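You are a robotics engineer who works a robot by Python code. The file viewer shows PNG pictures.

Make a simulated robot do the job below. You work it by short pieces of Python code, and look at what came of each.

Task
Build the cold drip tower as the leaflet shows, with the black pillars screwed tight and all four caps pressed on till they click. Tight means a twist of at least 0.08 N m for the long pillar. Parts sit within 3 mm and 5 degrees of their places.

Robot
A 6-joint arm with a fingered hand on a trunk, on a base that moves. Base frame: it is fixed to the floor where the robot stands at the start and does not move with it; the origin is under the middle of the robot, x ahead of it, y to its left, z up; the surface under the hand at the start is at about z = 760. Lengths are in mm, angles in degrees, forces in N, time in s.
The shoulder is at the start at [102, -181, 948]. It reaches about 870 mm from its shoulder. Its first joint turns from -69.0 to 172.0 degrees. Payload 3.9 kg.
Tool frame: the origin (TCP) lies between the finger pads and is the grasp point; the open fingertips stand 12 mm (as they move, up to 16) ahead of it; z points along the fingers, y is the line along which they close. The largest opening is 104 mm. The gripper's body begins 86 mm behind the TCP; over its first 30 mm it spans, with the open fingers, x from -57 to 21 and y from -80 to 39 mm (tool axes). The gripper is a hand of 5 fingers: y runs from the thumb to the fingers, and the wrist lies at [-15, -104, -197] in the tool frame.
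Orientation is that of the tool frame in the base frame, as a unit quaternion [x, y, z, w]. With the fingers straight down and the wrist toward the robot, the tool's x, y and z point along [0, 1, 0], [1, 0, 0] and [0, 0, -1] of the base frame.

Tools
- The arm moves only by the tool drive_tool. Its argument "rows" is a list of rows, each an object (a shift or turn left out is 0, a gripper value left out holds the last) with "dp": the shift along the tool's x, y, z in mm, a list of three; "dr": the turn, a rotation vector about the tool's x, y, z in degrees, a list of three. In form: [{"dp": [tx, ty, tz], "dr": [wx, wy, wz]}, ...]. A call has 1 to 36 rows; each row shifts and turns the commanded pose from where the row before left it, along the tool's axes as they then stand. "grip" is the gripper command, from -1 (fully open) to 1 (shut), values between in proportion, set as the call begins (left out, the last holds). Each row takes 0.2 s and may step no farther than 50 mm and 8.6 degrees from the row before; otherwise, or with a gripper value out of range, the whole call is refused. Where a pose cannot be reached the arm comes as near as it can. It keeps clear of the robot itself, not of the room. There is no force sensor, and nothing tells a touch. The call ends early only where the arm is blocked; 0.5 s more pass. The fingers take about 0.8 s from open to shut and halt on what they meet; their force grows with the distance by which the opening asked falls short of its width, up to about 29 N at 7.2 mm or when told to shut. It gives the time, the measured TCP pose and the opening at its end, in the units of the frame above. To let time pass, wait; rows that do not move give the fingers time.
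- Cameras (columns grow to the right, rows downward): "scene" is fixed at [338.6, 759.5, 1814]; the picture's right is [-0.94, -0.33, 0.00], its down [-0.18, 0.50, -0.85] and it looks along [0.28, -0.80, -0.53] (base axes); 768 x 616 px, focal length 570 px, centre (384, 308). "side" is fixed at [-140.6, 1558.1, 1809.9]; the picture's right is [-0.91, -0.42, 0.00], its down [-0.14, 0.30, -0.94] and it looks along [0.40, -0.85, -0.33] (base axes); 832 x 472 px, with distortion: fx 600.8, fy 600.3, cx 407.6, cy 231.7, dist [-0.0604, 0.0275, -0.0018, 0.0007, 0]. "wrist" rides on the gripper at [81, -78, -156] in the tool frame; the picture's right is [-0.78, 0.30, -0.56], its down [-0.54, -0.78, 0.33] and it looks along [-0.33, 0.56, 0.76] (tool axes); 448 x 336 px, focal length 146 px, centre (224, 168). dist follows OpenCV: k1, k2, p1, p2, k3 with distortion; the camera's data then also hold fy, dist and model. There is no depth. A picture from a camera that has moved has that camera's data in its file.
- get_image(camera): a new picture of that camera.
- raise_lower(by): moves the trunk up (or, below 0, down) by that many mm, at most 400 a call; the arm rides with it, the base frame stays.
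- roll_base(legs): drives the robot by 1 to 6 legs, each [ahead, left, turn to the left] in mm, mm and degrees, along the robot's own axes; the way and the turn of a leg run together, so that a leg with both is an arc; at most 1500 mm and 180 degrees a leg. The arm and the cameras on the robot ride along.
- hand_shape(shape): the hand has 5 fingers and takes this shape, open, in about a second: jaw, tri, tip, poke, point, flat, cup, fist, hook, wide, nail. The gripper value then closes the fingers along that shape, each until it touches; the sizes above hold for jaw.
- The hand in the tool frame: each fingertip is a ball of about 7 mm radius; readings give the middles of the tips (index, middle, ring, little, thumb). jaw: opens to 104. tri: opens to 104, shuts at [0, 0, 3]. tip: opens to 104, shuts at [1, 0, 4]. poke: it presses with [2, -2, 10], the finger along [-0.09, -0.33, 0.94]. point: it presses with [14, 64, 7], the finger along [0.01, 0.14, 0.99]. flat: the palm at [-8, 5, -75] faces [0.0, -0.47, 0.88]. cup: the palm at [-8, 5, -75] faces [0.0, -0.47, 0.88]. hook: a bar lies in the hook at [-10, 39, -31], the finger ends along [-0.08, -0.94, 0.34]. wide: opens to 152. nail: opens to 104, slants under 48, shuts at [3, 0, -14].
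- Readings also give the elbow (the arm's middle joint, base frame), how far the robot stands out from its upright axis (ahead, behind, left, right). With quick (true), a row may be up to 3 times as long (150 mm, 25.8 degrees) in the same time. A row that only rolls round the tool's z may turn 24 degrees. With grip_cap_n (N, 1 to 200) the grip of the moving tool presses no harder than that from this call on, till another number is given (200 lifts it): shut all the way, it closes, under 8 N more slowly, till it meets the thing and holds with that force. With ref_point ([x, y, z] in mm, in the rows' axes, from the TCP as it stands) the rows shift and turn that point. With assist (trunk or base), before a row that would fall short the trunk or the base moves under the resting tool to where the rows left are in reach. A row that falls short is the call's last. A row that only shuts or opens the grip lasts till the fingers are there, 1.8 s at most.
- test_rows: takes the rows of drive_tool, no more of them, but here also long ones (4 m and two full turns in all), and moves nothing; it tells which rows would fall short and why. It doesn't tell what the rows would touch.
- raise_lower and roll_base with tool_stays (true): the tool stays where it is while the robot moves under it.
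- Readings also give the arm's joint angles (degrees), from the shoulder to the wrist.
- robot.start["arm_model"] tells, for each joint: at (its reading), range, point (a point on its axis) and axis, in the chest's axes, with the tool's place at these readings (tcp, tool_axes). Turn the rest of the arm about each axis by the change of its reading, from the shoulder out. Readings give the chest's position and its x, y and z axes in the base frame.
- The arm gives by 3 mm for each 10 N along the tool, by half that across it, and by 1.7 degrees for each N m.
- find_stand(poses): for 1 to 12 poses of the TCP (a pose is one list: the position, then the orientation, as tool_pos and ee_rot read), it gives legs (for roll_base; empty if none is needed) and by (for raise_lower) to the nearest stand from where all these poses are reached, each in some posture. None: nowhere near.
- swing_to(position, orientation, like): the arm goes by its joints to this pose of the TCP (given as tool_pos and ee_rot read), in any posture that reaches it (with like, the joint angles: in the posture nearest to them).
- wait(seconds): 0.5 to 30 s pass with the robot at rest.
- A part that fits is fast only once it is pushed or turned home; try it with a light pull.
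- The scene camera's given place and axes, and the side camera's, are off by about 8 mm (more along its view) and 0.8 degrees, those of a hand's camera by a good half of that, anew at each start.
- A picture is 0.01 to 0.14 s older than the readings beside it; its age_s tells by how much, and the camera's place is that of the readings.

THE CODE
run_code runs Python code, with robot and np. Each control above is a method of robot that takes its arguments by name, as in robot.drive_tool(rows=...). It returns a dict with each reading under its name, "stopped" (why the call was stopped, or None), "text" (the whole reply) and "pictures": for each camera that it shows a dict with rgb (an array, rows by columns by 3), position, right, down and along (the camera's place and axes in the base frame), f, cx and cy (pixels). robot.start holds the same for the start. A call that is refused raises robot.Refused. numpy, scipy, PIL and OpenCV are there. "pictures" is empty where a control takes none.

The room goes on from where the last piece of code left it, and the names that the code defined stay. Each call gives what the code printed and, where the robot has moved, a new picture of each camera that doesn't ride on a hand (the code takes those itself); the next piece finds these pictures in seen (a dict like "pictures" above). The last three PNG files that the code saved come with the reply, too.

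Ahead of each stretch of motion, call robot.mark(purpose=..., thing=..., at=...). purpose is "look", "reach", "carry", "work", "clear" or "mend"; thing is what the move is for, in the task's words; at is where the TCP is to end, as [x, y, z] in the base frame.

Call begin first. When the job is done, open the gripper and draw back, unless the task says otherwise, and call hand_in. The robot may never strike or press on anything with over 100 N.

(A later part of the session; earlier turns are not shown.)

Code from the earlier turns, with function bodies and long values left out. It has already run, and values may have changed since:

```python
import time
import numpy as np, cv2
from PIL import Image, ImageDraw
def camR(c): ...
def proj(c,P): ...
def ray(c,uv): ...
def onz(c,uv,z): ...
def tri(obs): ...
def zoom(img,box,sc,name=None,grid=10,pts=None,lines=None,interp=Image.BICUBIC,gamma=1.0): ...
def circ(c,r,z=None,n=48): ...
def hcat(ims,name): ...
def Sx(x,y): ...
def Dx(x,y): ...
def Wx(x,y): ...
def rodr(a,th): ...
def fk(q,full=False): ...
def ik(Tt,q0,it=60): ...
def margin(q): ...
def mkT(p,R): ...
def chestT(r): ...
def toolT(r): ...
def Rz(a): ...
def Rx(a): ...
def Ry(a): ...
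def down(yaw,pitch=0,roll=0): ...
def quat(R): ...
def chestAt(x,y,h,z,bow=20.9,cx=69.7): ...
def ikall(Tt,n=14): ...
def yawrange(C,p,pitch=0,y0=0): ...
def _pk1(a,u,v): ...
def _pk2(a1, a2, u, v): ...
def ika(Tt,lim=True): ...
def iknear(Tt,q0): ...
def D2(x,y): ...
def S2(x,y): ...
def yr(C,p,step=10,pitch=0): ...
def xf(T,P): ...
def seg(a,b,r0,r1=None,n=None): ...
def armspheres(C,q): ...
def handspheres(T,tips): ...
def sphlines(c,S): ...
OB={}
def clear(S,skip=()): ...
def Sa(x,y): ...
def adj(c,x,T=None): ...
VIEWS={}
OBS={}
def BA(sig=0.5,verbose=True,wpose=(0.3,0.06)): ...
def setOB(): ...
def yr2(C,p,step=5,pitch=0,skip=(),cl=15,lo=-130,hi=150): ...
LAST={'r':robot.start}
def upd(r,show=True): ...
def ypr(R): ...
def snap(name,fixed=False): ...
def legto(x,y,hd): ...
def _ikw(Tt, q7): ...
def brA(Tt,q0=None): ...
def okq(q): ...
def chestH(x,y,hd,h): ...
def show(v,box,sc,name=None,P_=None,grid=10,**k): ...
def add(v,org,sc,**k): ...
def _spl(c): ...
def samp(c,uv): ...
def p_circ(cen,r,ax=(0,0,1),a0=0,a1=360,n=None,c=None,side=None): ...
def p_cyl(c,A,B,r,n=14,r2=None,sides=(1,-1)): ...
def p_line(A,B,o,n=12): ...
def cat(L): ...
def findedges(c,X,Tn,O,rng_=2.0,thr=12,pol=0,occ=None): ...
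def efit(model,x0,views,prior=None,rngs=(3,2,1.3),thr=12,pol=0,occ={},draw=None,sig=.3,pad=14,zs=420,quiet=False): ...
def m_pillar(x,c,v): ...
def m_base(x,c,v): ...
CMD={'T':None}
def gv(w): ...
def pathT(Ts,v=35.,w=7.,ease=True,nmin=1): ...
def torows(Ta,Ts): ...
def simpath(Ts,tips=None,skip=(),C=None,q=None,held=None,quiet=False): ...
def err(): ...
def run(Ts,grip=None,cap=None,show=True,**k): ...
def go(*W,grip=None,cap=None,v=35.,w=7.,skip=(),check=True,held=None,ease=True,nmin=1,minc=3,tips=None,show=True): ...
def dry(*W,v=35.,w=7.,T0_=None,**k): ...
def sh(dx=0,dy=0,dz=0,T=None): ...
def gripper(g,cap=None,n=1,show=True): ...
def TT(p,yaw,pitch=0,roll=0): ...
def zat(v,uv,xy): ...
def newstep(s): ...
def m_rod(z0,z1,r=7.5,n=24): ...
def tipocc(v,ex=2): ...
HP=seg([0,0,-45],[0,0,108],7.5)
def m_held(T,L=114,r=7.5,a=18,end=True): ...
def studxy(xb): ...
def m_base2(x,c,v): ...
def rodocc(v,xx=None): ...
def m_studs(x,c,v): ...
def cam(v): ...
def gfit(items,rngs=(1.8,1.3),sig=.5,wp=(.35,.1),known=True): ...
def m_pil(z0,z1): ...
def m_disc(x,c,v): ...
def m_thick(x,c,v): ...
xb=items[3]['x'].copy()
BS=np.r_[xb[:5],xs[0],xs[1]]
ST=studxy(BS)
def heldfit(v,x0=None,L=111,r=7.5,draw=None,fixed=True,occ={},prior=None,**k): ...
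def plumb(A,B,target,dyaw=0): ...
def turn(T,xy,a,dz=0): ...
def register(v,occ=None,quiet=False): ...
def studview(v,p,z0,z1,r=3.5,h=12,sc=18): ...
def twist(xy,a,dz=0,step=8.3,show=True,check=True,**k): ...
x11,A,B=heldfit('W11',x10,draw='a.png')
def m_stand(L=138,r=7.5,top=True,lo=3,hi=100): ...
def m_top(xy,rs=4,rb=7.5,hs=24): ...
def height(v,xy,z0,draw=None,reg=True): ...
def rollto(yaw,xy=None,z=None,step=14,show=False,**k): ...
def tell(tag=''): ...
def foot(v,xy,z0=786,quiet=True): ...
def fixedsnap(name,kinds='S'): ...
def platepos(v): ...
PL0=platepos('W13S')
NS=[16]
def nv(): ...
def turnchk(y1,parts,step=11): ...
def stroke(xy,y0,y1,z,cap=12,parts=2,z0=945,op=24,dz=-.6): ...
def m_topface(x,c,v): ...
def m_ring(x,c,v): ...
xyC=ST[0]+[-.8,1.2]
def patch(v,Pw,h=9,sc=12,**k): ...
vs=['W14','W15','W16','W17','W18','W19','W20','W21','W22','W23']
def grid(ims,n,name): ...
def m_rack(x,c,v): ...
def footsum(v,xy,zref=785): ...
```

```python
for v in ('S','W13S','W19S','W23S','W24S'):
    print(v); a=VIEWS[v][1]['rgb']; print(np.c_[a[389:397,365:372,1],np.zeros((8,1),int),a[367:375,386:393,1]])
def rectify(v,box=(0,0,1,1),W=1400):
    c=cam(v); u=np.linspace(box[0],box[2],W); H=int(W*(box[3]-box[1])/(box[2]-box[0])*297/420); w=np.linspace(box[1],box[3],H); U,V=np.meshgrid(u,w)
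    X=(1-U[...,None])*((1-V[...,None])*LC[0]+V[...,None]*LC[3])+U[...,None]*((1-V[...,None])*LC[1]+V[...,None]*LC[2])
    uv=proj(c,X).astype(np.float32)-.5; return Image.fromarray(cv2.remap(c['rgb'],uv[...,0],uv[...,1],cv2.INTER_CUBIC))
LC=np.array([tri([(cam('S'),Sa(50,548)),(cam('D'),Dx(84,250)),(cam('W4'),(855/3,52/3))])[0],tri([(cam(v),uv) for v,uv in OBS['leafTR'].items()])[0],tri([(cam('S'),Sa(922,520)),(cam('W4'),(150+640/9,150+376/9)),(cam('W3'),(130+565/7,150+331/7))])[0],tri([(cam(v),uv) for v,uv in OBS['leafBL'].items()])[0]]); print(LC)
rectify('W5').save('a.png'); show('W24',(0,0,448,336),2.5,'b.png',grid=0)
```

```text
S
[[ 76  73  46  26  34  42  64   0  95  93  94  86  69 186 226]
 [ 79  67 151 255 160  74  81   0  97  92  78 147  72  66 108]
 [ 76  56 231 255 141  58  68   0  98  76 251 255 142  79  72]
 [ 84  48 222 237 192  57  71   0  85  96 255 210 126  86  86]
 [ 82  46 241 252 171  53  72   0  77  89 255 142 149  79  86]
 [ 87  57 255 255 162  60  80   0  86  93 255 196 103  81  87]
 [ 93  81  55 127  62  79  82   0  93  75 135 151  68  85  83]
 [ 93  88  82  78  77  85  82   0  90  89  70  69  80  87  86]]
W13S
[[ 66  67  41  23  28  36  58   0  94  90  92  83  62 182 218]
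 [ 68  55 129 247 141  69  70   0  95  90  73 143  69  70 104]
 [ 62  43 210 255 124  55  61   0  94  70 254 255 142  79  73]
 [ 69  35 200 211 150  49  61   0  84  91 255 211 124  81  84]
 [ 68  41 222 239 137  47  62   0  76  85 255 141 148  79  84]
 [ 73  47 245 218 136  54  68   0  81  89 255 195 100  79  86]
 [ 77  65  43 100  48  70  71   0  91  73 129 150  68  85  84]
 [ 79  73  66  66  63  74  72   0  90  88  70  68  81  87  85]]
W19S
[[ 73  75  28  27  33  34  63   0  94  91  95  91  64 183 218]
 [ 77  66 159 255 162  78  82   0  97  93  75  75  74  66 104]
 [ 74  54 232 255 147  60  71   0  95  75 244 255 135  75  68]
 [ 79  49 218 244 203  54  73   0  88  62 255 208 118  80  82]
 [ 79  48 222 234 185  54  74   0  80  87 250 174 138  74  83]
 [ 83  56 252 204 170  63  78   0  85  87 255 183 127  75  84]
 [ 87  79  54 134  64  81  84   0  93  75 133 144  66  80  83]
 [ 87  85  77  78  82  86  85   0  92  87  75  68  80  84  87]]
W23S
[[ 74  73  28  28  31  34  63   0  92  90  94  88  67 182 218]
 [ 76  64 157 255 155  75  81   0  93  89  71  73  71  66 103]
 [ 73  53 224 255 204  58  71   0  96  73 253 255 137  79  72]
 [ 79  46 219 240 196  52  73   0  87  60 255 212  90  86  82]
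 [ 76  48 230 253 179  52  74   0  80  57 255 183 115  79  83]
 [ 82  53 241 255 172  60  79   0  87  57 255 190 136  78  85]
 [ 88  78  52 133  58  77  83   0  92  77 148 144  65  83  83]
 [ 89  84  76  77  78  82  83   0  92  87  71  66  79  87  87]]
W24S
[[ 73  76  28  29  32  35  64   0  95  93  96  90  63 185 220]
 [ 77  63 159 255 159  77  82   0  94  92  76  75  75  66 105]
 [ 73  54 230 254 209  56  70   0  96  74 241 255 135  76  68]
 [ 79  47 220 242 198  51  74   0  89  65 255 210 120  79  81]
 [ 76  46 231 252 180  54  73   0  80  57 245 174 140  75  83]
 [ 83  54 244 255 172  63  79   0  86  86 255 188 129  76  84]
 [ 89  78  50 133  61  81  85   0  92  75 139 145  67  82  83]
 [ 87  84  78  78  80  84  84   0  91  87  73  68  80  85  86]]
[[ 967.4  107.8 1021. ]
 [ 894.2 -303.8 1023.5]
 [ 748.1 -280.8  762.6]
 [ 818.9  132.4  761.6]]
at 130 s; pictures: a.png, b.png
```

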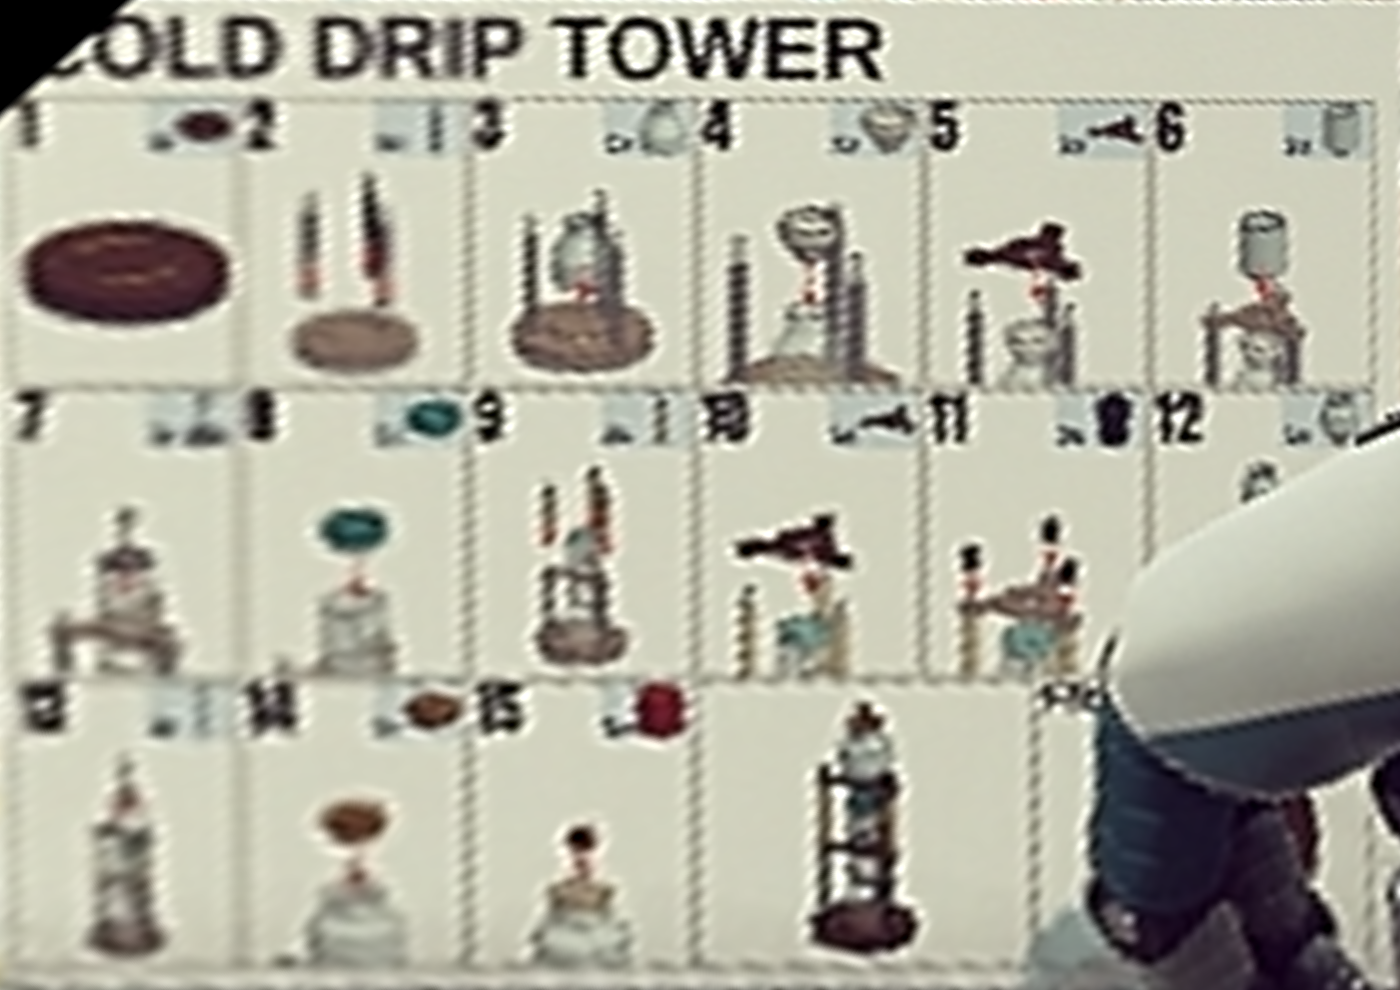

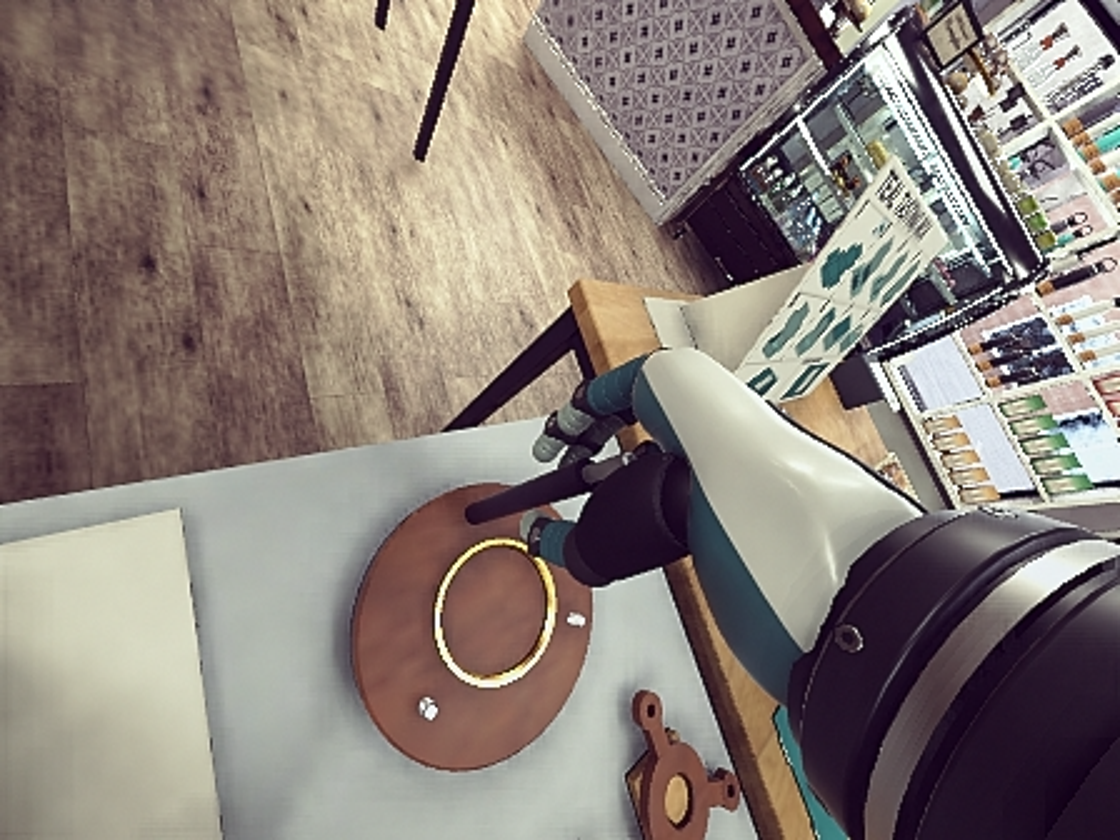

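```python
def turnchk(y1,parts,step=12):
    y0=ypr(CMD['T'][:3,:3])[0]; out=[]
    for i in range(parts):
        rollto(y0+(y1-y0)*(i+1)/parts,step=step); fixedsnap('tmp'); d=platepos('tmpS')-PL0; e=err()
        out.append('plate %s err %s %.2f th %s'%(d.round(1).tolist(),e[0].round(1).tolist(),e[1][2],LAST['r']['fingertips'][4][:2]))
        if np.linalg.norm(d)>1.2: print(' | '.join(out)); return False
    print(' | '.join(out)); return True
def stroke(xy,y0,y1,cap=13,parts=2,op=24,opened=True):
    name=nv()
    rollto(y0,step=20)
    gripper(1,cap=cap,show=False)
    ok=turnchk(y1,parts)
    if opened: gripper(gv(op),show=False)
    snap(name,True)
    print(name,'t',LAST['r']['time'],'foot',footsum(name+'S',xy),footsum(name+'D',xy)); return ok
for i in range(4):
    if not stroke(ST[0],38,-55): break
```

```text
plate [-0.1, -0.0] err [-0.1, -1.8, 0.8] -0.26 th [-1.4, -12.1] | plate [-0.1, -0.1] err [-0.2, -2.0, 0.7] -0.09 th [-0.1, -13.6]
W25 t 138.1 foot -17.81 -13.62
plate [-0.2, -0.0] err [0.8, -1.6, 0.6] -0.42 th [-1.0, -14.3] | plate [-0.1, -0.1] err [0.9, -2.0, 0.5] -0.20 th [-1.0, -14.3]
W26 t 146.0 foot -18.33 -14.02
plate [-0.2, 0.0] err [0.7, -2.2, 1.5] -0.10 th [0.0, -12.3] | plate [-0.2, -0.0] err [0.9, -1.9, 1.2] -0.20 th [-0.5, -12.3]
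W27 t 153.6 foot -18.24 -14.68
plate [-0.2, 0.0] err [0.6, -1.5, -0.3] -0.26 th [-0.9, -13.0] | plate [-0.1, -0.1] err [1.5, 0.4, -0.1] 0.28 th [-1.5, -12.0]
W28 t 161.5 foot -18.66 -14.62
at 162 s; pictures: scene, side
```

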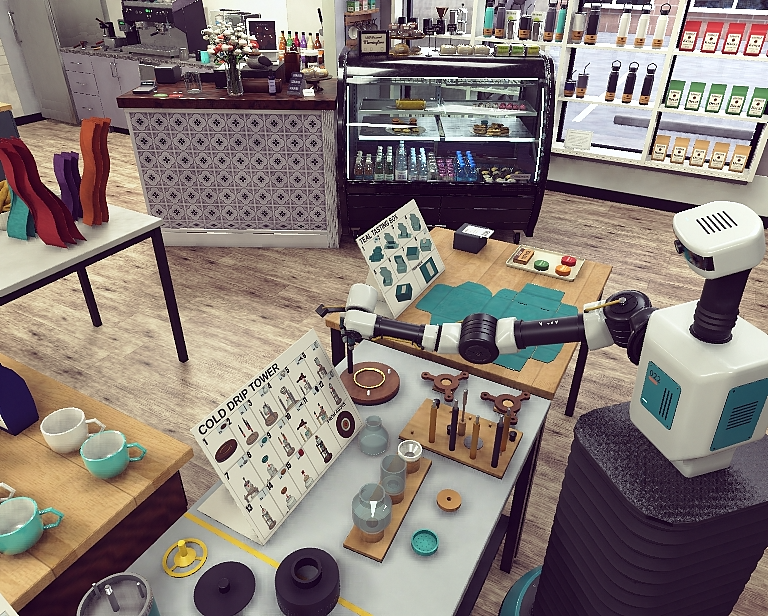

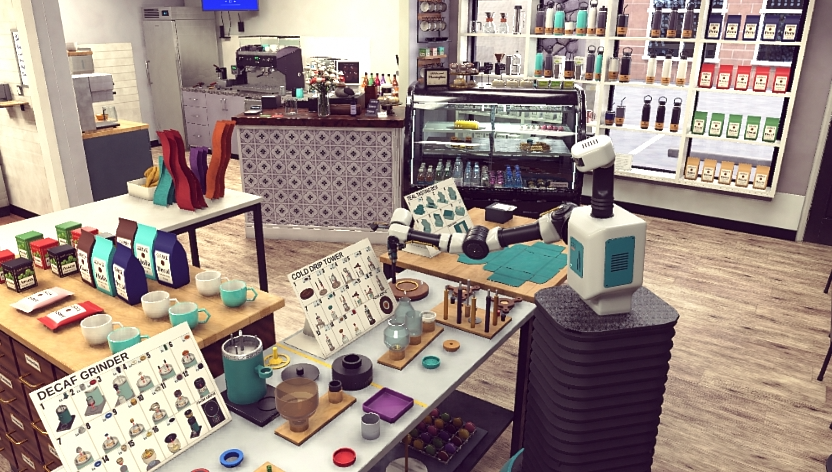

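```python
for i in range(2):
    if not stroke(ST[0],38,-55,parts=3): break
print(foot('W%d'%NS[0],ST[0],783))
```

```text
plate [-0.2, -0.0] err [0.6, -0.5, 0.7] 0.06 th [-4.7, -13.2] | plate [-0.2, -0.1] err [1.2, 1.4, 0.1] -0.08 th [9.6, -5.8] | plate [-0.2, -0.1] err [3.9, 0.6, 1.0] -0.09 th [6.1, -7.6]
W29 t 169.9 foot -18.79 -14.55
plate [-0.2, -0.0] err [1.4, -1.5, 1.8] 0.06 th [-3.5, -14.1] | plate [-0.2, -0.0] err [2.5, 1.9, 1.6] -0.18 th [7.1, -7.9] | plate [-0.4, -0.8] err [2.0, 0.9, 2.9] 0.17 th [1.9, -10.1]
W30 t 178.7 foot -17.88 -13.7
[782.9, 782.8, 790.0]
at 179 s; pictures: scene, side
```

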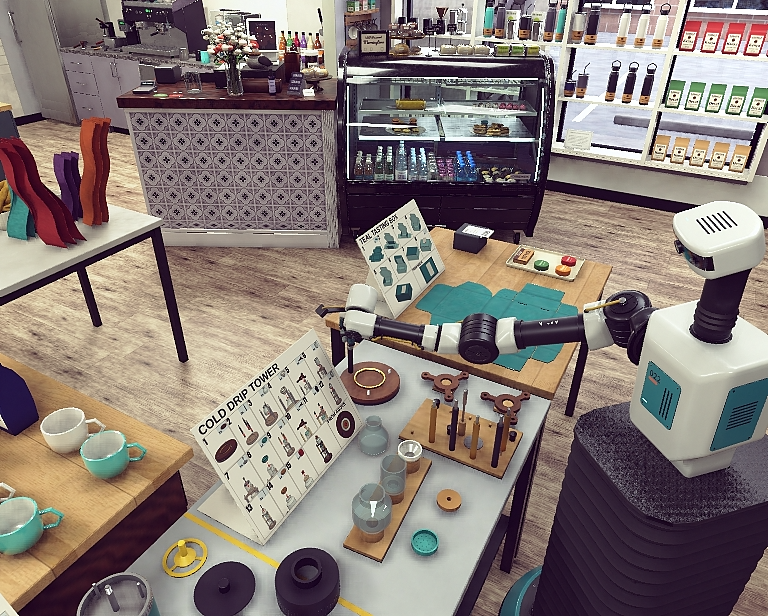

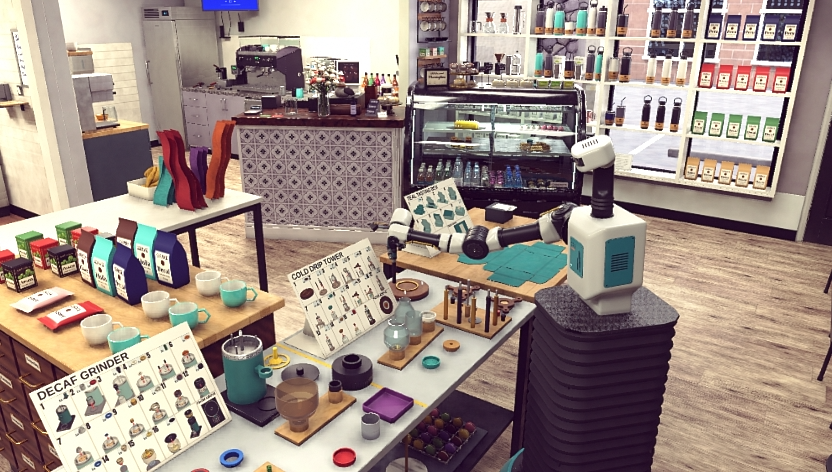

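```python
def platefit(views,x0=None,which=(0,1,2),draw=None,occ=None,quiet=False):
    """plate centre and stud angle"""
    def m(x,c,v):
        L=m_base2([x[0],x[1],*xb[2:5]],c,v)
        for k,p in enumerate(studxy([x[0],x[1],0,0,0,65.2,x[2]])):
            if k in which: L+=[p_cyl(c,[*p,782],[*p,791],3.4,6)]
        return L
    occ={v:tipocc(v) for v in views if VIEWS[v][0]=='W'} if occ is None else occ
    return efit(m,[xb[0],xb[1],BS[6]] if x0 is None else x0,views,prior=[20,20,20],occ=occ,draw=draw,rngs=(2.5,1.5,1.2),quiet=quiet)
for v in ('W28','W29','W30'): platefit([v+'S'],which=(1,2))
rollto(-22,step=16)
gripper(1,cap=22,show=False); tell('shut')
for a in (-34,-46):
    rollto(a,step=8); tell('turn'); fixedsnap('tmp'); pf=platefit(['tmpS'],which=(1,2))
    if np.linalg.norm(pf[:2]-PL0)>3: break
gripper(gv(36),show=False); tell('open')
v=nv(); snap(v,True); pf=platefit([v,v+'S'],x0=pf,which=(1,2),draw='a.png')
```

```text
[795.35, -441.07, -11.48] sd [0.26, 0.38, 0.38] {'W28S': (87, 0.09)}
[795.26, -441.08, -11.59] sd [0.27, 0.38, 0.39] {'W29S': (86, 0.08)}
[795.13, -441.72, -12.24] sd [0.24, 0.37, 0.33] {'W30S': (86, 0.07)}
shut t 181.8 [859.0, -450.9, 890.6] yaw -22.0 err [0.3, 1.5, 0.0] -0.02 open 8.2 [[8.3, 5.7, 2.8], [-10.5, 12.1, 4.3], [-0.3, -11.0, 2.4]]
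turn t 182.9 [859.0, -450.5, 891.0] yaw -33.9 err [0.3, 1.9, 0.4] 0.05 open 5.7 [[8.2, 3.0, 2.3], [-5.9, 14.4, 3.9], [-1.7, -11.1, 1.7]]
[795.1, -441.7, -12.25] sd [0.24, 0.37, 0.33] {'tmpS': (86, 0.07)}
turn t 184.0 [858.7, -451.4, 891.6] yaw -45.8 err [-0.0, 1.0, 1.0] 0.16 open 5.7 [[8.4, 1.6, 2.0], [-5.5, 14.6, 4.0], [-3.0, -10.0, 1.8]]
[795.12, -441.74, -12.28] sd [0.24, 0.37, 0.33] {'tmpS': (86, 0.07)}
open t 185.5 [859.0, -452.3, 892.4] yaw -45.8 err [0.3, 0.1, 1.8] 0.16 open 37.4 [[9.4, 24.2, 3.7], [-8.7, 25.7, 3.9], [0.0, -26.5, 2.6]]
[794.38, -442.92, -11.37] sd [0.21, 0.16, 0.31] {'W31': (76, 0.37), 'W31S': (84, 0.25)}
at 186 s; pictures: scene, side, a.png
```

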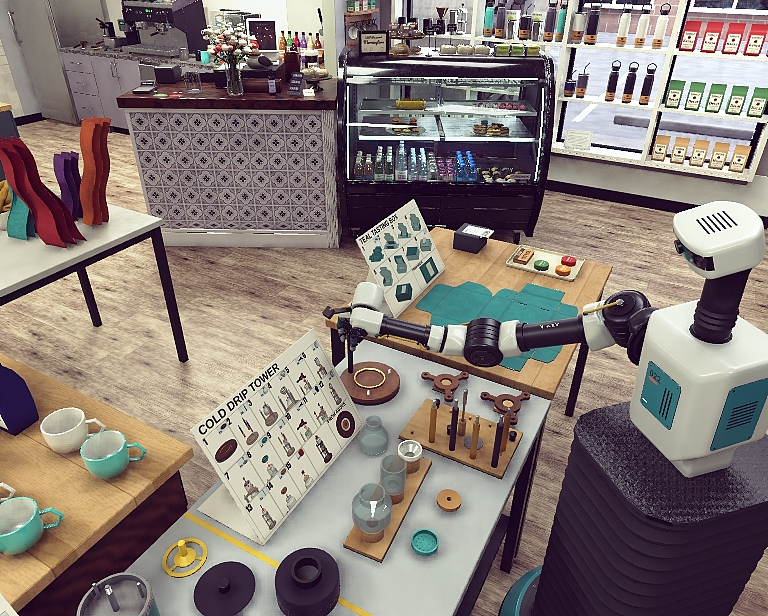

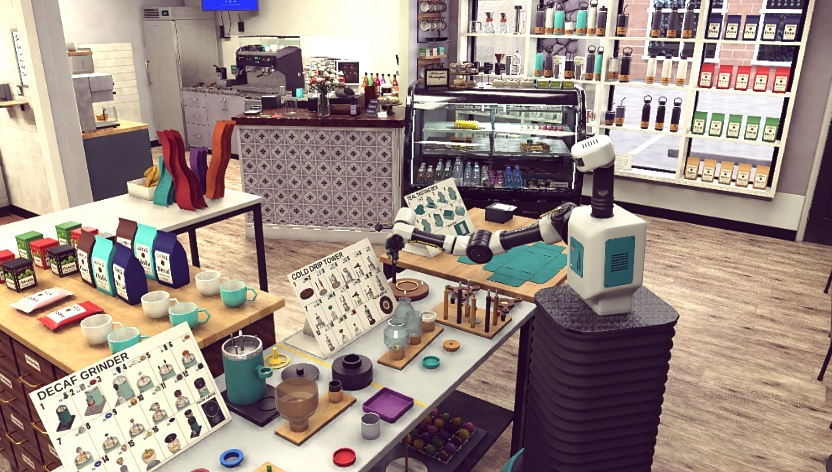

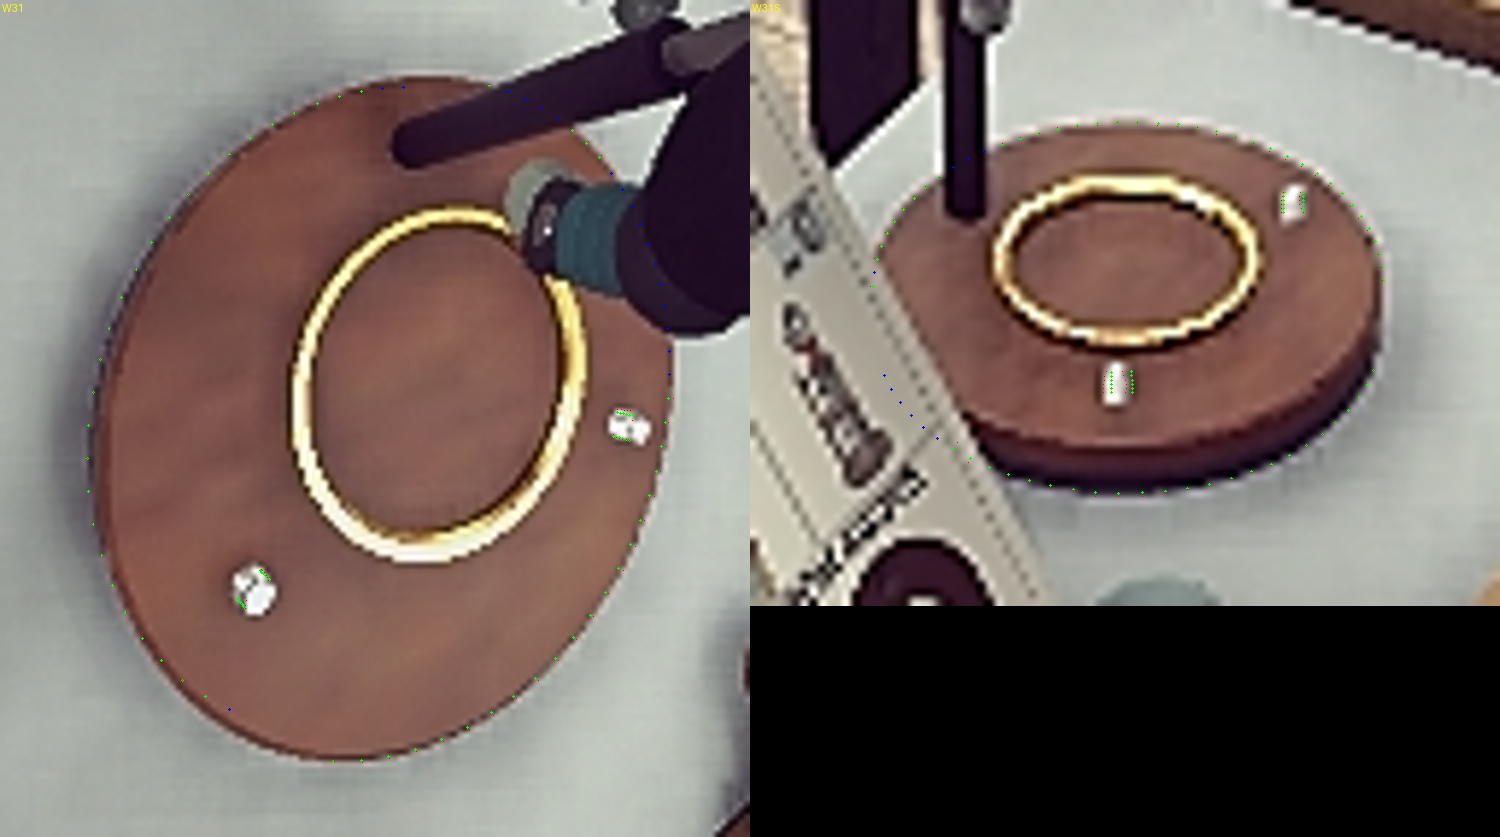

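```python
LEAF=np.array([(1-u)*((1-v)*LC[0]+v*LC[3])+u*((1-v)*LC[1]+v*LC[2]) for u in np.linspace(0,1,24) for v in np.linspace(0,1,18)])
OB['pC']=(859.2,-455,8,944); OB['plate']=(795,-442,88,794)
TRI=lambda w:[[9.3,w/2+5.5,4],[-9,w/2+5.5,4],[-25,-7,-56],[-36,-8,-62],[0,-w/2-7.5,3]]
def span(C,p,y0,tips,skip=(),step=6,cla=15,clh=12,pitch=0):
    Ci=np.linalg.inv(C); q0=brA(Ci@TT(p,y0,pitch))
    def good(q,T): return margin(q)>3 and q[3]>24 and abs(q[5])>18 and clear(armspheres(C,q),skip)[0]>cla and clear(handspheres(T,tips),skip)[0]>clh
    if q0 is None or not good(q0,TT(p,y0,pitch)): return None
    out=[]
    for sg in (-1,1):
        q=q0; a=y0
        while abs(a-y0)<300:
            T=TT(p,a+sg*step,pitch); q2,ok=ik(Ci@T,q,12)
            if not ok or np.abs(q2-q).max()>4.5*step or not good(q2,T): break
            q=q2; a+=sg*step
        out.append(a)
    return tuple(out)
def bestspan(C,p,tips,skip=(),y0s=(30,75,-20,110),**k):
    best=None
    for y0 in y0s:
        if best and best[0]<=y0<=best[1]: continue
        s_=span(C,p,y0,tips,skip,**k)
        if s_ and (best is None or s_[1]-s_[0]>best[1]-best[0]): best=s_
    return best
t=time.time()
for h in (200,290,375):
  for hd in (-10,5,15,22,29,36,45):
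    Cc=chestH(34,-237,hd,h)
    print(h,hd,'A',bestspan(Cc,[774,-380,893],TRI(24)),'B',bestspan(Cc,[752,-490,893],TRI(24)),'blk2',bestspan(Cc,[507,-267,882],TRI(36),('blk2',),clh=4),'blk3',bestspan(Cc,[396.5,-249,882],TRI(36),('blk3',),clh=4))
print(time.time()-t)
```

```text
200 -10 A None B None blk2 None blk3 None
200 5 A (-48, 48) B (-66, 48) blk2 None blk3 None
200 15 A (-66, 66) B (-84, 66) blk2 (30, 48) blk3 None
200 22 A (-9, 75) B (-99, 75) blk2 (24, 96) blk3 None
200 29 A (-18, 84) B (-108, 78) blk2 (24, 120) blk3 None
200 36 A (-36, 90) B (-80, -20) blk2 (110, 140) blk3 None
200 45 A (-68, -20) B None blk2 None blk3 None
290 -10 A None B None blk2 None blk3 None
290 5 A None B (-38, 22) blk2 (45, 87) blk3 None
290 15 A (-42, 42) B (-60, 42) blk2 (24, 96) blk3 None
290 22 A (-54, 54) B (-72, 54) blk2 (24, 108) blk3 (45, 99)
290 29 A (-66, 66) B (-84, 60) blk2 (24, 120) blk3 (30, 120)
290 36 A (-81, 75) B (-96, 72) blk2 (24, 138) blk3 (86, 140)
290 45 A (-96, 84) B (45, 75) blk2 (24, 30) blk3 None
375 -10 A None B None blk2 None blk3 None
375 5 A None B None blk2 (39, 123) blk3 None
375 15 A None B (-38, 22) blk2 (24, 120) blk3 (50, 110)
375 22 A (-30, 30) B (-54, 36) blk2 (27, 123) blk3 (33, 117)
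375 29 A (-48, 48) B (-66, 42) blk2 (24, 132) blk3 (24, 132)
375 36 A (-60, 54) B (-78, 54) blk2 (24, 138) blk3 (24, 144)
375 45 A (-78, 66) B (-90, 60) blk2 (24, 138) blk3 (24, 162)
18.677730083465576
at 186 s; pictures: none, as the robot has not moved
```

```python
for h,hd in ((270,36.2),(290,36.2),(305,36.2),(320,36.2),(290,33)):
    Cc=chestH(34,-237,hd,h)
    OB['pB']=(752,-490,8,944); a=bestspan(Cc,[774,-380,893],TRI(24),step=4); OB.pop('pB')
    OB['pA']=(774,-380,8,944); b=bestspan(Cc,[752,-490,893],TRI(24),step=4); OB.pop('pA')
    print(h,hd,'A',a,'B',b,'blk2',bestspan(Cc,[507,-267,882],TRI(36),('blk2',),clh=4),'blk3',bestspan(Cc,[396.5,-249,882],TRI(36),('blk3',),clh=4))
for k,p in (('blk2',[507,-267,882]),('blk3',[396.5,-249,882])):
    Cc=chestH(34,-237,36.2,300)
    for y in (40,55,70,85,100,115):
        q=brA(np.linalg.inv(Cc)@TT(p,y)); print(k,y,None if q is None else (q.round().tolist(),clear(armspheres(Cc,q))),clear(handspheres(TT(p,y),TRI(36)),(k,)))
```

```text
270 36.2 A (-82, 78) B (-102, 74) blk2 (24, 138) blk3 (98, 146)
290 36.2 A (-82, 74) B (-98, 70) blk2 (24, 138) blk3 (92, 146)
305 36.2 A (-78, 70) B (-98, 70) blk2 (24, 138) blk3 (75, 141)
320 36.2 A (-74, 70) B (-94, 66) blk2 (24, 138) blk3 (24, 144)
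290 33 A (-74, 70) B (-94, 66) blk2 (24, 132) blk3 (80, 134)
blk2 40 ([-16.0, 31.0, 0.0, 130.0, 21.0, -73.0, 16.0], (np.float64(102.41336439665315), 'blk3')) (np.float64(16.786930440580456), 'br1')
blk2 55 ([-18.0, 42.0, 0.0, 128.0, 36.0, -65.0, 7.0], (np.float64(116.84210954385924), 'blk3')) (np.float64(16.371840575159492), 'needle')
blk2 70 ([-17.0, 49.0, 0.0, 126.0, 52.0, -61.0, -8.0], (np.float64(116.27030946136924), 'needle')) (np.float64(9.59005275806581), 'needle')
blk2 85 ([-12.0, 52.0, 0.0, 122.0, 67.0, -64.0, -27.0], (np.float64(117.14675828124217), 'needle')) (np.float64(8.402628019987578), 'needle')
blk2 100 ([-6.0, 50.0, 0.0, 117.0, 76.0, -74.0, -44.0], (np.float64(120.37370824763605), 'needle')) (np.float64(13.449343105014265), 'needle')
blk2 115 ([1.0, 45.0, 0.0, 111.0, 80.0, -88.0, -59.0], (np.float64(119.89975343976707), 'needle')) (np.float64(21.713603706575046), 'br2')
blk3 40 ([-25.0, -0.0, 0.0, 143.0, 2.0, -81.0, -4.0], (np.float64(125.71659479600254), 'blk3')) (np.float64(16.893641720732703), 'br2')
blk3 55 ([-26.0, 15.0, 0.0, 143.0, 18.0, -79.0, -5.0], (np.float64(125.68887564776205), 'blk3')) (np.float64(16.4643289618041), 'br3')
blk3 70 ([-27.0, 30.0, 0.0, 142.0, 34.0, -73.0, -9.0], (np.float64(125.72050034970661), 'blk3')) (np.float64(10.429136461671467), 'br3')
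blk3 85 ([-26.0, 41.0, 0.0, 140.0, 49.0, -69.0, -19.0], (np.float64(115.08600745641769), 'needle')) (np.float64(9.01541531751766), 'br3')
blk3 100 ([-21.0, 45.0, 0.0, 137.0, 62.0, -72.0, -33.0], (np.float64(101.84303534102622), 'needle')) (np.float64(12.9144238077738), 'br3')
blk3 115 ([-15.0, 43.0, 0.0, 133.0, 72.0, -82.0, -47.0], (np.float64(92.67146871124842), 'needle')) (np.float64(20.40568494081254), 'br3')
at 186 s; pictures: none, as the robot has not moved
```

```python
robot.mark(purpose='clear',thing='black pillar',at=[859,-452,962])
Tm1=TT([735,-400,985],10)
dry(sh(dz=45),sh(dz=72),Tm1,skip=('pC',))
r=go(sh(dz=45),sh(-3,0,72),Tm1,skip=('pC',))
robot.mark(purpose='reach',thing='black pillar',at=[507,-267,882])
v1=nv(); snap(v1,True)
r=upd(robot.raise_lower(by=95,tool_stays=True)); print(r['chest position'],r['trunk travel left (down, up)'],err(),chestH(34,-237,36.2,295)[:3,3])
r=go(TT([530,-280,975],48),TT([507.2,-267.4,946],50),skip=('blk2',))
v2=nv(); snap(v2,True)
pf=platefit([v1,v1+'S',v1+'D'],x0=pf,which=(1,2),draw='a.png')
efit(m_pil(778,900),[507.2,-267.4,7.5],[v2],prior=[1,1,1],pol=1,draw='b.png')
```

```text
sim: n 12 ik False margin 20 elbow 42 arm 61 needle hand 40 leaflet  qend [13.0, 77.0, 0.0, 107.0, 56.0, -75.0, 42.0]
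sim: n 12 ik False margin 18 elbow 42 arm 61 needle hand 40 leaflet  qend [-3.0, 95.0, 0.0, 108.0, 65.0, -56.0, 53.0]
Traceback (most recent call last):
  File "code50", line 5, in <module>
    r=go(sh(dz=45),sh(-3,0,72),Tm1,skip=('pC',))
AssertionError: path refused by my check
at 186 s; pictures: none, as the robot has not moved
```

```python
C295=chestH(34,-237,36.2,295); C200=chestT(LAST['r'])
for p,y in (([790,-400,975],10),([760,-370,975],10),([740,-340,975],20),([720,-330,975],30)):
    Tm1=TT(p,y); print(p,y); ok,_,_,q=dry(sh(dz=45),sh(-3,0,72),Tm1,skip=('pC',))
    q2,ok2=ik(np.linalg.inv(C295)@Tm1,q); print('  raised',q2.round(),ok2)
    dry(TT([530,-280,975],48),TT([507.2,-267.4,946],50),T0_=Tm1,C=C295,q=q2,skip=('blk2',))
```

```text
[790, -400, 975] 10
sim: n 12 ik True margin 23 elbow 42 arm 61 needle hand 40 leaflet  qend [34.0, 56.0, 0.0, 89.0, 40.0, -85.0, 22.0]
  raised [ 26.  46.   0.  79.  32. -74.  18.] True
sim: n 11 ik False margin 7 elbow 84 arm 167 blk3 hand 38 needle  qend [-20.0, 60.0, 0.0, 137.0, 38.0, -63.0, 29.0]
[760, -370, 975] 10
sim: n 12 ik True margin 20 elbow 42 arm 60 needle hand 40 leaflet  qend [30.0, 56.0, 0.0, 99.0, 40.0, -88.0, 29.0]
  raised [ 21.  45.   0.  89.  30. -77.  24.] True
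sim: n 10 ik False margin 7 elbow 94 arm 167 blk3 hand 38 needle  qend [-37.0, 87.0, 0.0, 135.0, 27.0, -41.0, 57.0]
[740, -340, 975] 20
sim: n 13 ik True margin 19 elbow 42 arm 58 needle hand 41 leaflet  qend [28.0, 56.0, 0.0, 103.0, 45.0, -87.0, 25.0]
  raised [ 20.  45.   0.  94.  34. -77.  18.] True
sim: n 9 ik False margin 7 elbow 98 arm 167 blk3 hand 38 needle  qend [-20.0, 60.0, 0.0, 137.0, 38.0, -63.0, 29.0]
[720, -330, 975] 30
sim: n 15 ik True margin 19 elbow 42 arm 59 needle hand 40 leaflet  qend [23.0, 63.0, 0.0, 107.0, 55.0, -81.0, 21.0]
  raised [ 16.  48.   0.  98.  43. -75.  12.] True
sim: n 8 ik False margin 7 elbow 102 arm 167 blk3 hand 38 needle  qend [-20.0, 60.0, 0.0, 137.0, 38.0, -63.0, 29.0]
at 186 s; pictures: none, as the robot has not moved
```

```python
for hd in (36.2,30):
  Cc=chestH(34,-237,hd,295)
  for p in ([530,-280,975],[507.2,-267.4,946],[507.2,-267.4,882],[396.5,-249,946]):
    o=[]
    for y in (25,40,55,70,85,100,115,130):
        q=brA(np.linalg.inv(Cc)@TT(p,y)); o.append((y,None if q is None else (int(q[1]),int(q[3]),int(q[5]))))
    print(hd,p,o)
```

```text
36.2 [530, -280, 975] [(25, (43, 138, -88)), (40, None), (55, None), (70, None), (85, None), (100, None), (115, None), (130, (51, 109, -103))]
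36.2 [507.2, -267.4, 946] [(25, (26, 137, -92)), (40, (45, 138, -77)), (55, (68, 136, -54)), (70, None), (85, (97, 128, -25)), (100, None), (115, (56, 117, -85)), (130, (48, 112, -101))]
36.2 [507.2, -267.4, 882] [(25, (19, 129, -80)), (40, (31, 130, -73)), (55, (42, 129, -64)), (70, (50, 126, -60)), (85, (53, 122, -63)), (100, (50, 117, -73)), (115, (46, 111, -87)), (130, (40, 106, -101))]
36.2 [396.5, -249, 946] [(25, None), (40, None), (55, None), (70, None), (85, None), (100, None), (115, (64, 140, -68)), (130, (52, 135, -89))]
30 [530, -280, 975] [(25, (18, 132, -100)), (40, (31, 133, -92)), (55, (43, 131, -83)), (70, (48, 127, -79)), (85, (48, 122, -84)), (100, (45, 116, -94)), (115, (40, 110, -106)), (130, None)]
30 [507.2, -267.4, 946] [(25, (8, 132, -97)), (40, (21, 133, -92)), (55, (32, 132, -86)), (70, (40, 129, -82)), (85, (42, 124, -85)), (100, (40, 119, -93)), (115, (36, 113, -104)), (130, None)]
30 [507.2, -267.4, 882] [(25, (7, 125, -84)), (40, (16, 126, -82)), (55, (25, 125, -79)), (70, (31, 122, -79)), (85, (34, 118, -83)), (100, (33, 113, -91)), (115, (30, 107, -102)), (130, (26, 101, -113))]
30 [396.5, -249, 946] [(25, None), (40, None), (55, None), (70, None), (85, None), (100, (37, 141, -91)), (115, (35, 136, -100)), (130, (29, 131, -113))]
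at 186 s; pictures: none, as the robot has not moved
```

```python
for hd in (30,32):
  for h in (240,265,290):
    Cc=chestH(34,-237,hd,h)
    OB['pB']=(752,-490,8,944); a=bestspan(Cc,[774,-380,893],TRI(24),step=4); OB.pop('pB')
    OB['pA']=(774,-380,8,944); b=bestspan(Cc,[752,-490,893],TRI(24),step=4); OB.pop('pA')
    o=[]
    for p,y in (([507.2,-267.4,946],50),([396.5,-249,946],115),([396.5,-249,882],115),([396.5,-249,960],125)):
        q=brA(np.linalg.inv(Cc)@TT(p,y)); o.append(None if q is None else (int(q[1]),int(q[3]),int(q[5])))
    print(hd,h,'A',a,'B',b,o)
```

```text
30 240 A (-82, 74) B (-98, 74) [(38, 139, -92), (47, 141, -95), (35, 136, -99), (43, 138, -103)]
30 265 A (-74, 70) B (-94, 66) [(32, 135, -91), (40, 138, -99), (29, 133, -101), (38, 136, -107)]
30 290 A (-70, 66) B (-90, 62) [(29, 133, -88), (35, 136, -100), (26, 130, -101), (34, 134, -108)]
32 240 A (-86, 78) B (-102, 74) [(51, 140, -81), (57, 142, -83), (43, 138, -91), None]
32 265 A (-78, 74) B (-94, 70) [(41, 137, -84), (48, 140, -90), (36, 134, -95), (45, 137, -99)]
32 290 A (-74, 70) B (-94, 66) [(37, 135, -83), (43, 138, -92), (31, 131, -95), (41, 136, -100)]
at 186 s; pictures: none, as the robot has not moved
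```

```python
def roll(x,y,hd,stays=False):
    r0=LAST['r']; b0=r0['robot x, y, heading']; e0=err()
    r=upd(robot.roll_base(legs=[legto(x,y,hd)],tool_stays=stays),False); b1=r['robot x, y, heading']
    if not stays: CMD['T']=mkT([b1[0],b1[1],0],Rz(b1[2]))@np.linalg.inv(mkT([b0[0],b0[1],0],Rz(b0[2])))@CMD['T']
    print('rolled t',r['time'],b1,r['tool_pos'],'err',err()[0].round(1),err()[1].round(1),r['stopped'] or '')
    if r['stopped']: print(r['text']); raise RuntimeError('stopped')
    return r
def trunk(by,stays=True):
    r=upd(robot.raise_lower(by=by,tool_stays=stays),False)
    if not stays: CMD['T']=sh(dz=by)
    print('trunk t',r['time'],r['trunk travel left (down, up)'],r['tool_pos'],'err',err()[0].round(1),err()[1].round(1),r['stopped'] or '')
    if r['stopped']: print(r['text']); raise RuntimeError('stopped')
    return r
def sync(): CMD['T']=toolT(LAST['r'])
robot.mark(purpose='clear',thing='black pillar',at=[760,-370,975])
r=go(sh(dz=45),sh(-3,0,72),TT([760,-370,975],10),skip=('pC',))
v1=nv(); snap(v1,True)
robot.mark(purpose='reach',thing='black pillar',at=[507,-267,882])
roll(34,-237,30,True); trunk(50)
r=go(TT([540,-282,968],45),TT([507.2,-267.4,946],50),skip=('blk2',))
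v2=nv(); snap(v2,True)
pf=platefit([v1,v1+'S',v1+'D'],x0=pf,which=(1,2),draw='a.png')
efit(m_pil(778,900),[507.2,-267.4,7.5],[v2],prior=[1,1,1],pol=1,draw='b.png')
```

```text
sim: n 12 ik True margin 20 elbow 42 arm 60 needle hand 40 leaflet  qend [30.0, 56.0, 0.0, 99.0, 40.0, -88.0, 29.0]
t 188.4 pos [758.7, -371.1, 976.7] ypr [10.0, -0.5, 0.0] err [-1.3, -1.1, 1.7] [-0.0, 0.5, -0.0] open 37.4
rolled t 189.8 [33.9, -237.5, 30.0] [760.3, -372.0, 977.0] err [ 0.3 -2.   2. ] [ 0.2  0.  -0.3] 
trunk t 191.4 [-333.0, 125.0] [760.6, -370.1, 976.5] err [ 0.6 -0.1  1.5] [ 0.2  0.3 -0.3] 
sim: n 10 ik True margin 4 elbow 93 arm 105 br3 hand 38 needle  qend [2.0, 41.0, 0.0, 140.0, 42.0, -90.0, 14.0]
t 194.5 pos [508.4, -267.5, 948.2] ypr [49.7, 0.5, 0.1] err [1.2, -0.1, 2.2] [0.4, -0.3, -0.3] open 37.4
[794.77, -441.8, -12.1] sd [0.15, 0.19, 0.26] {'W32': (79, 0.08), 'W32S': (86, 0.16), 'W32D': (82, 0.18)}
[507.21, -267.46, 7.45] sd [1.49, 0.17, 0.17] {'W33': (40, 0.07)}
at 194 s; pictures: scene, side, a.png, b.png
```

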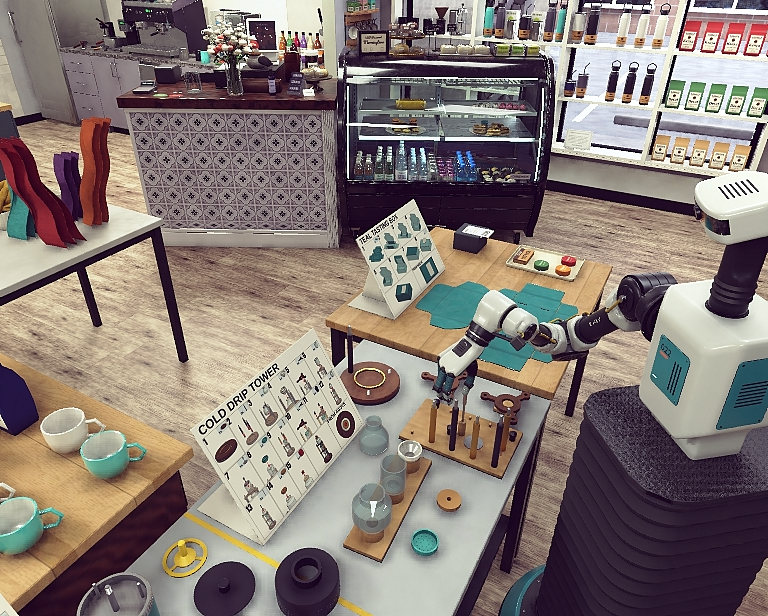

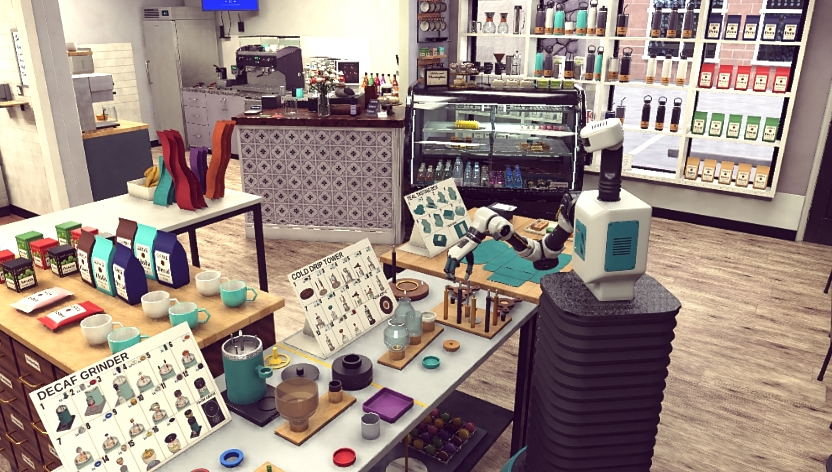

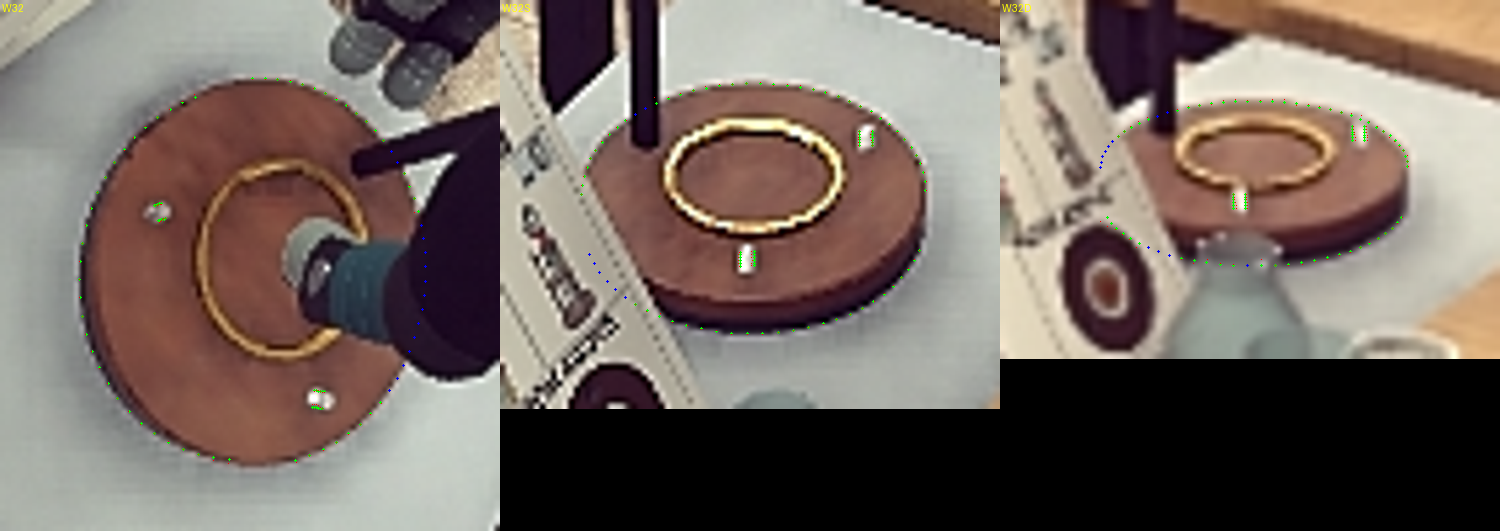

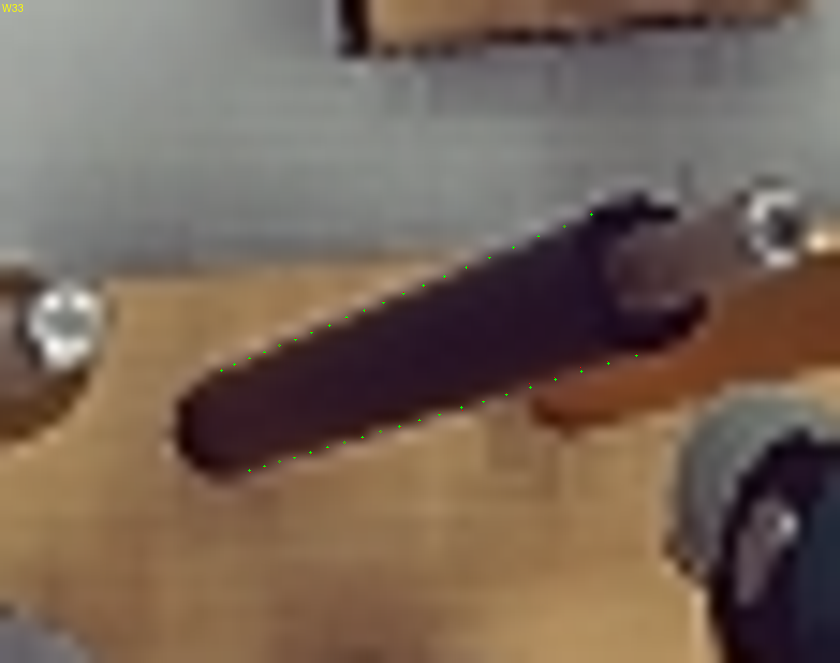

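```python
xb[:2]=[794.9,-441.8]; BS[:2]=xb[:2]; BS[5]=65.2; BS[6]=-12.0; ST=studxy(BS); print(ST); PL0=platepos(v1+'S')
r=go(TT([506.6,-267.4,880.5],50),skip=('blk2',),v=28)
gripper(1,cap=12,show=False); tell('shut')
OB.pop('blk2')
robot.mark(purpose='carry',thing='black pillar',at=[*ST[2].round().tolist(),895])
W=[sh(dz=25),sh(12,-15,45),TT([570,-350,932],55),TT([700,-460,930],64),TT([*ST[2],915],66)]
dry(*W,held=HP)
r=go(*W,held=HP,v=30); tell()
v=nv(); snap(v,True); register(v,rodocc(v))
xh,A,B=heldfit(v,L=113,draw='a.png'); print('off',B[:2]-ST[2])
hcat([studview(k,ST[2],781,793.5) for k in (v,v+'S',v+'D')],'b.png')
```

```text
[array([ 858.7, -455.4]), array([ 774.8, -379.8]), array([ 751.3, -490.3])]
sim: n 4 ik True margin 6 elbow 133 arm 100 br3 hand 19 needle  qend [-3.0, 30.0, 0.0, 133.0, 34.0, -85.0, 3.0]
t 195.6 pos [507.0, -266.8, 883.9] ypr [49.7, 0.5, 0.2] err [0.4, 0.6, 3.4] [0.5, -0.2, -0.3] open 37.4
shut t 197.4 [507.0, -266.9, 884.0] yaw 49.6 err [0.4, 0.5, 3.5] -0.39 open 9.3 [[8.4, 11.6, 3.8], [-8.7, 10.5, 3.9], [0.1, -13.5, 2.7]]
sim: n 12 ik False margin 0 elbow 29 arm 111 br3 hand 20 br1 held 6 plate qend [-66.0, 135.0, 0.0, 29.0, 164.0, -68.0, -89.0]
sim: n 14 ik False margin 7 elbow 51 arm 109 br3 hand 18 br1 held 6 plate qend [46.0, 50.0, 0.0, 51.0, 69.0, -88.0, -62.0]
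Traceback (most recent call last):
  File "code55", line 9, in <module>
    r=go(*W,held=HP,v=30); tell()
AssertionError: path refused by my check
at 197 s; pictures: scene, side
```

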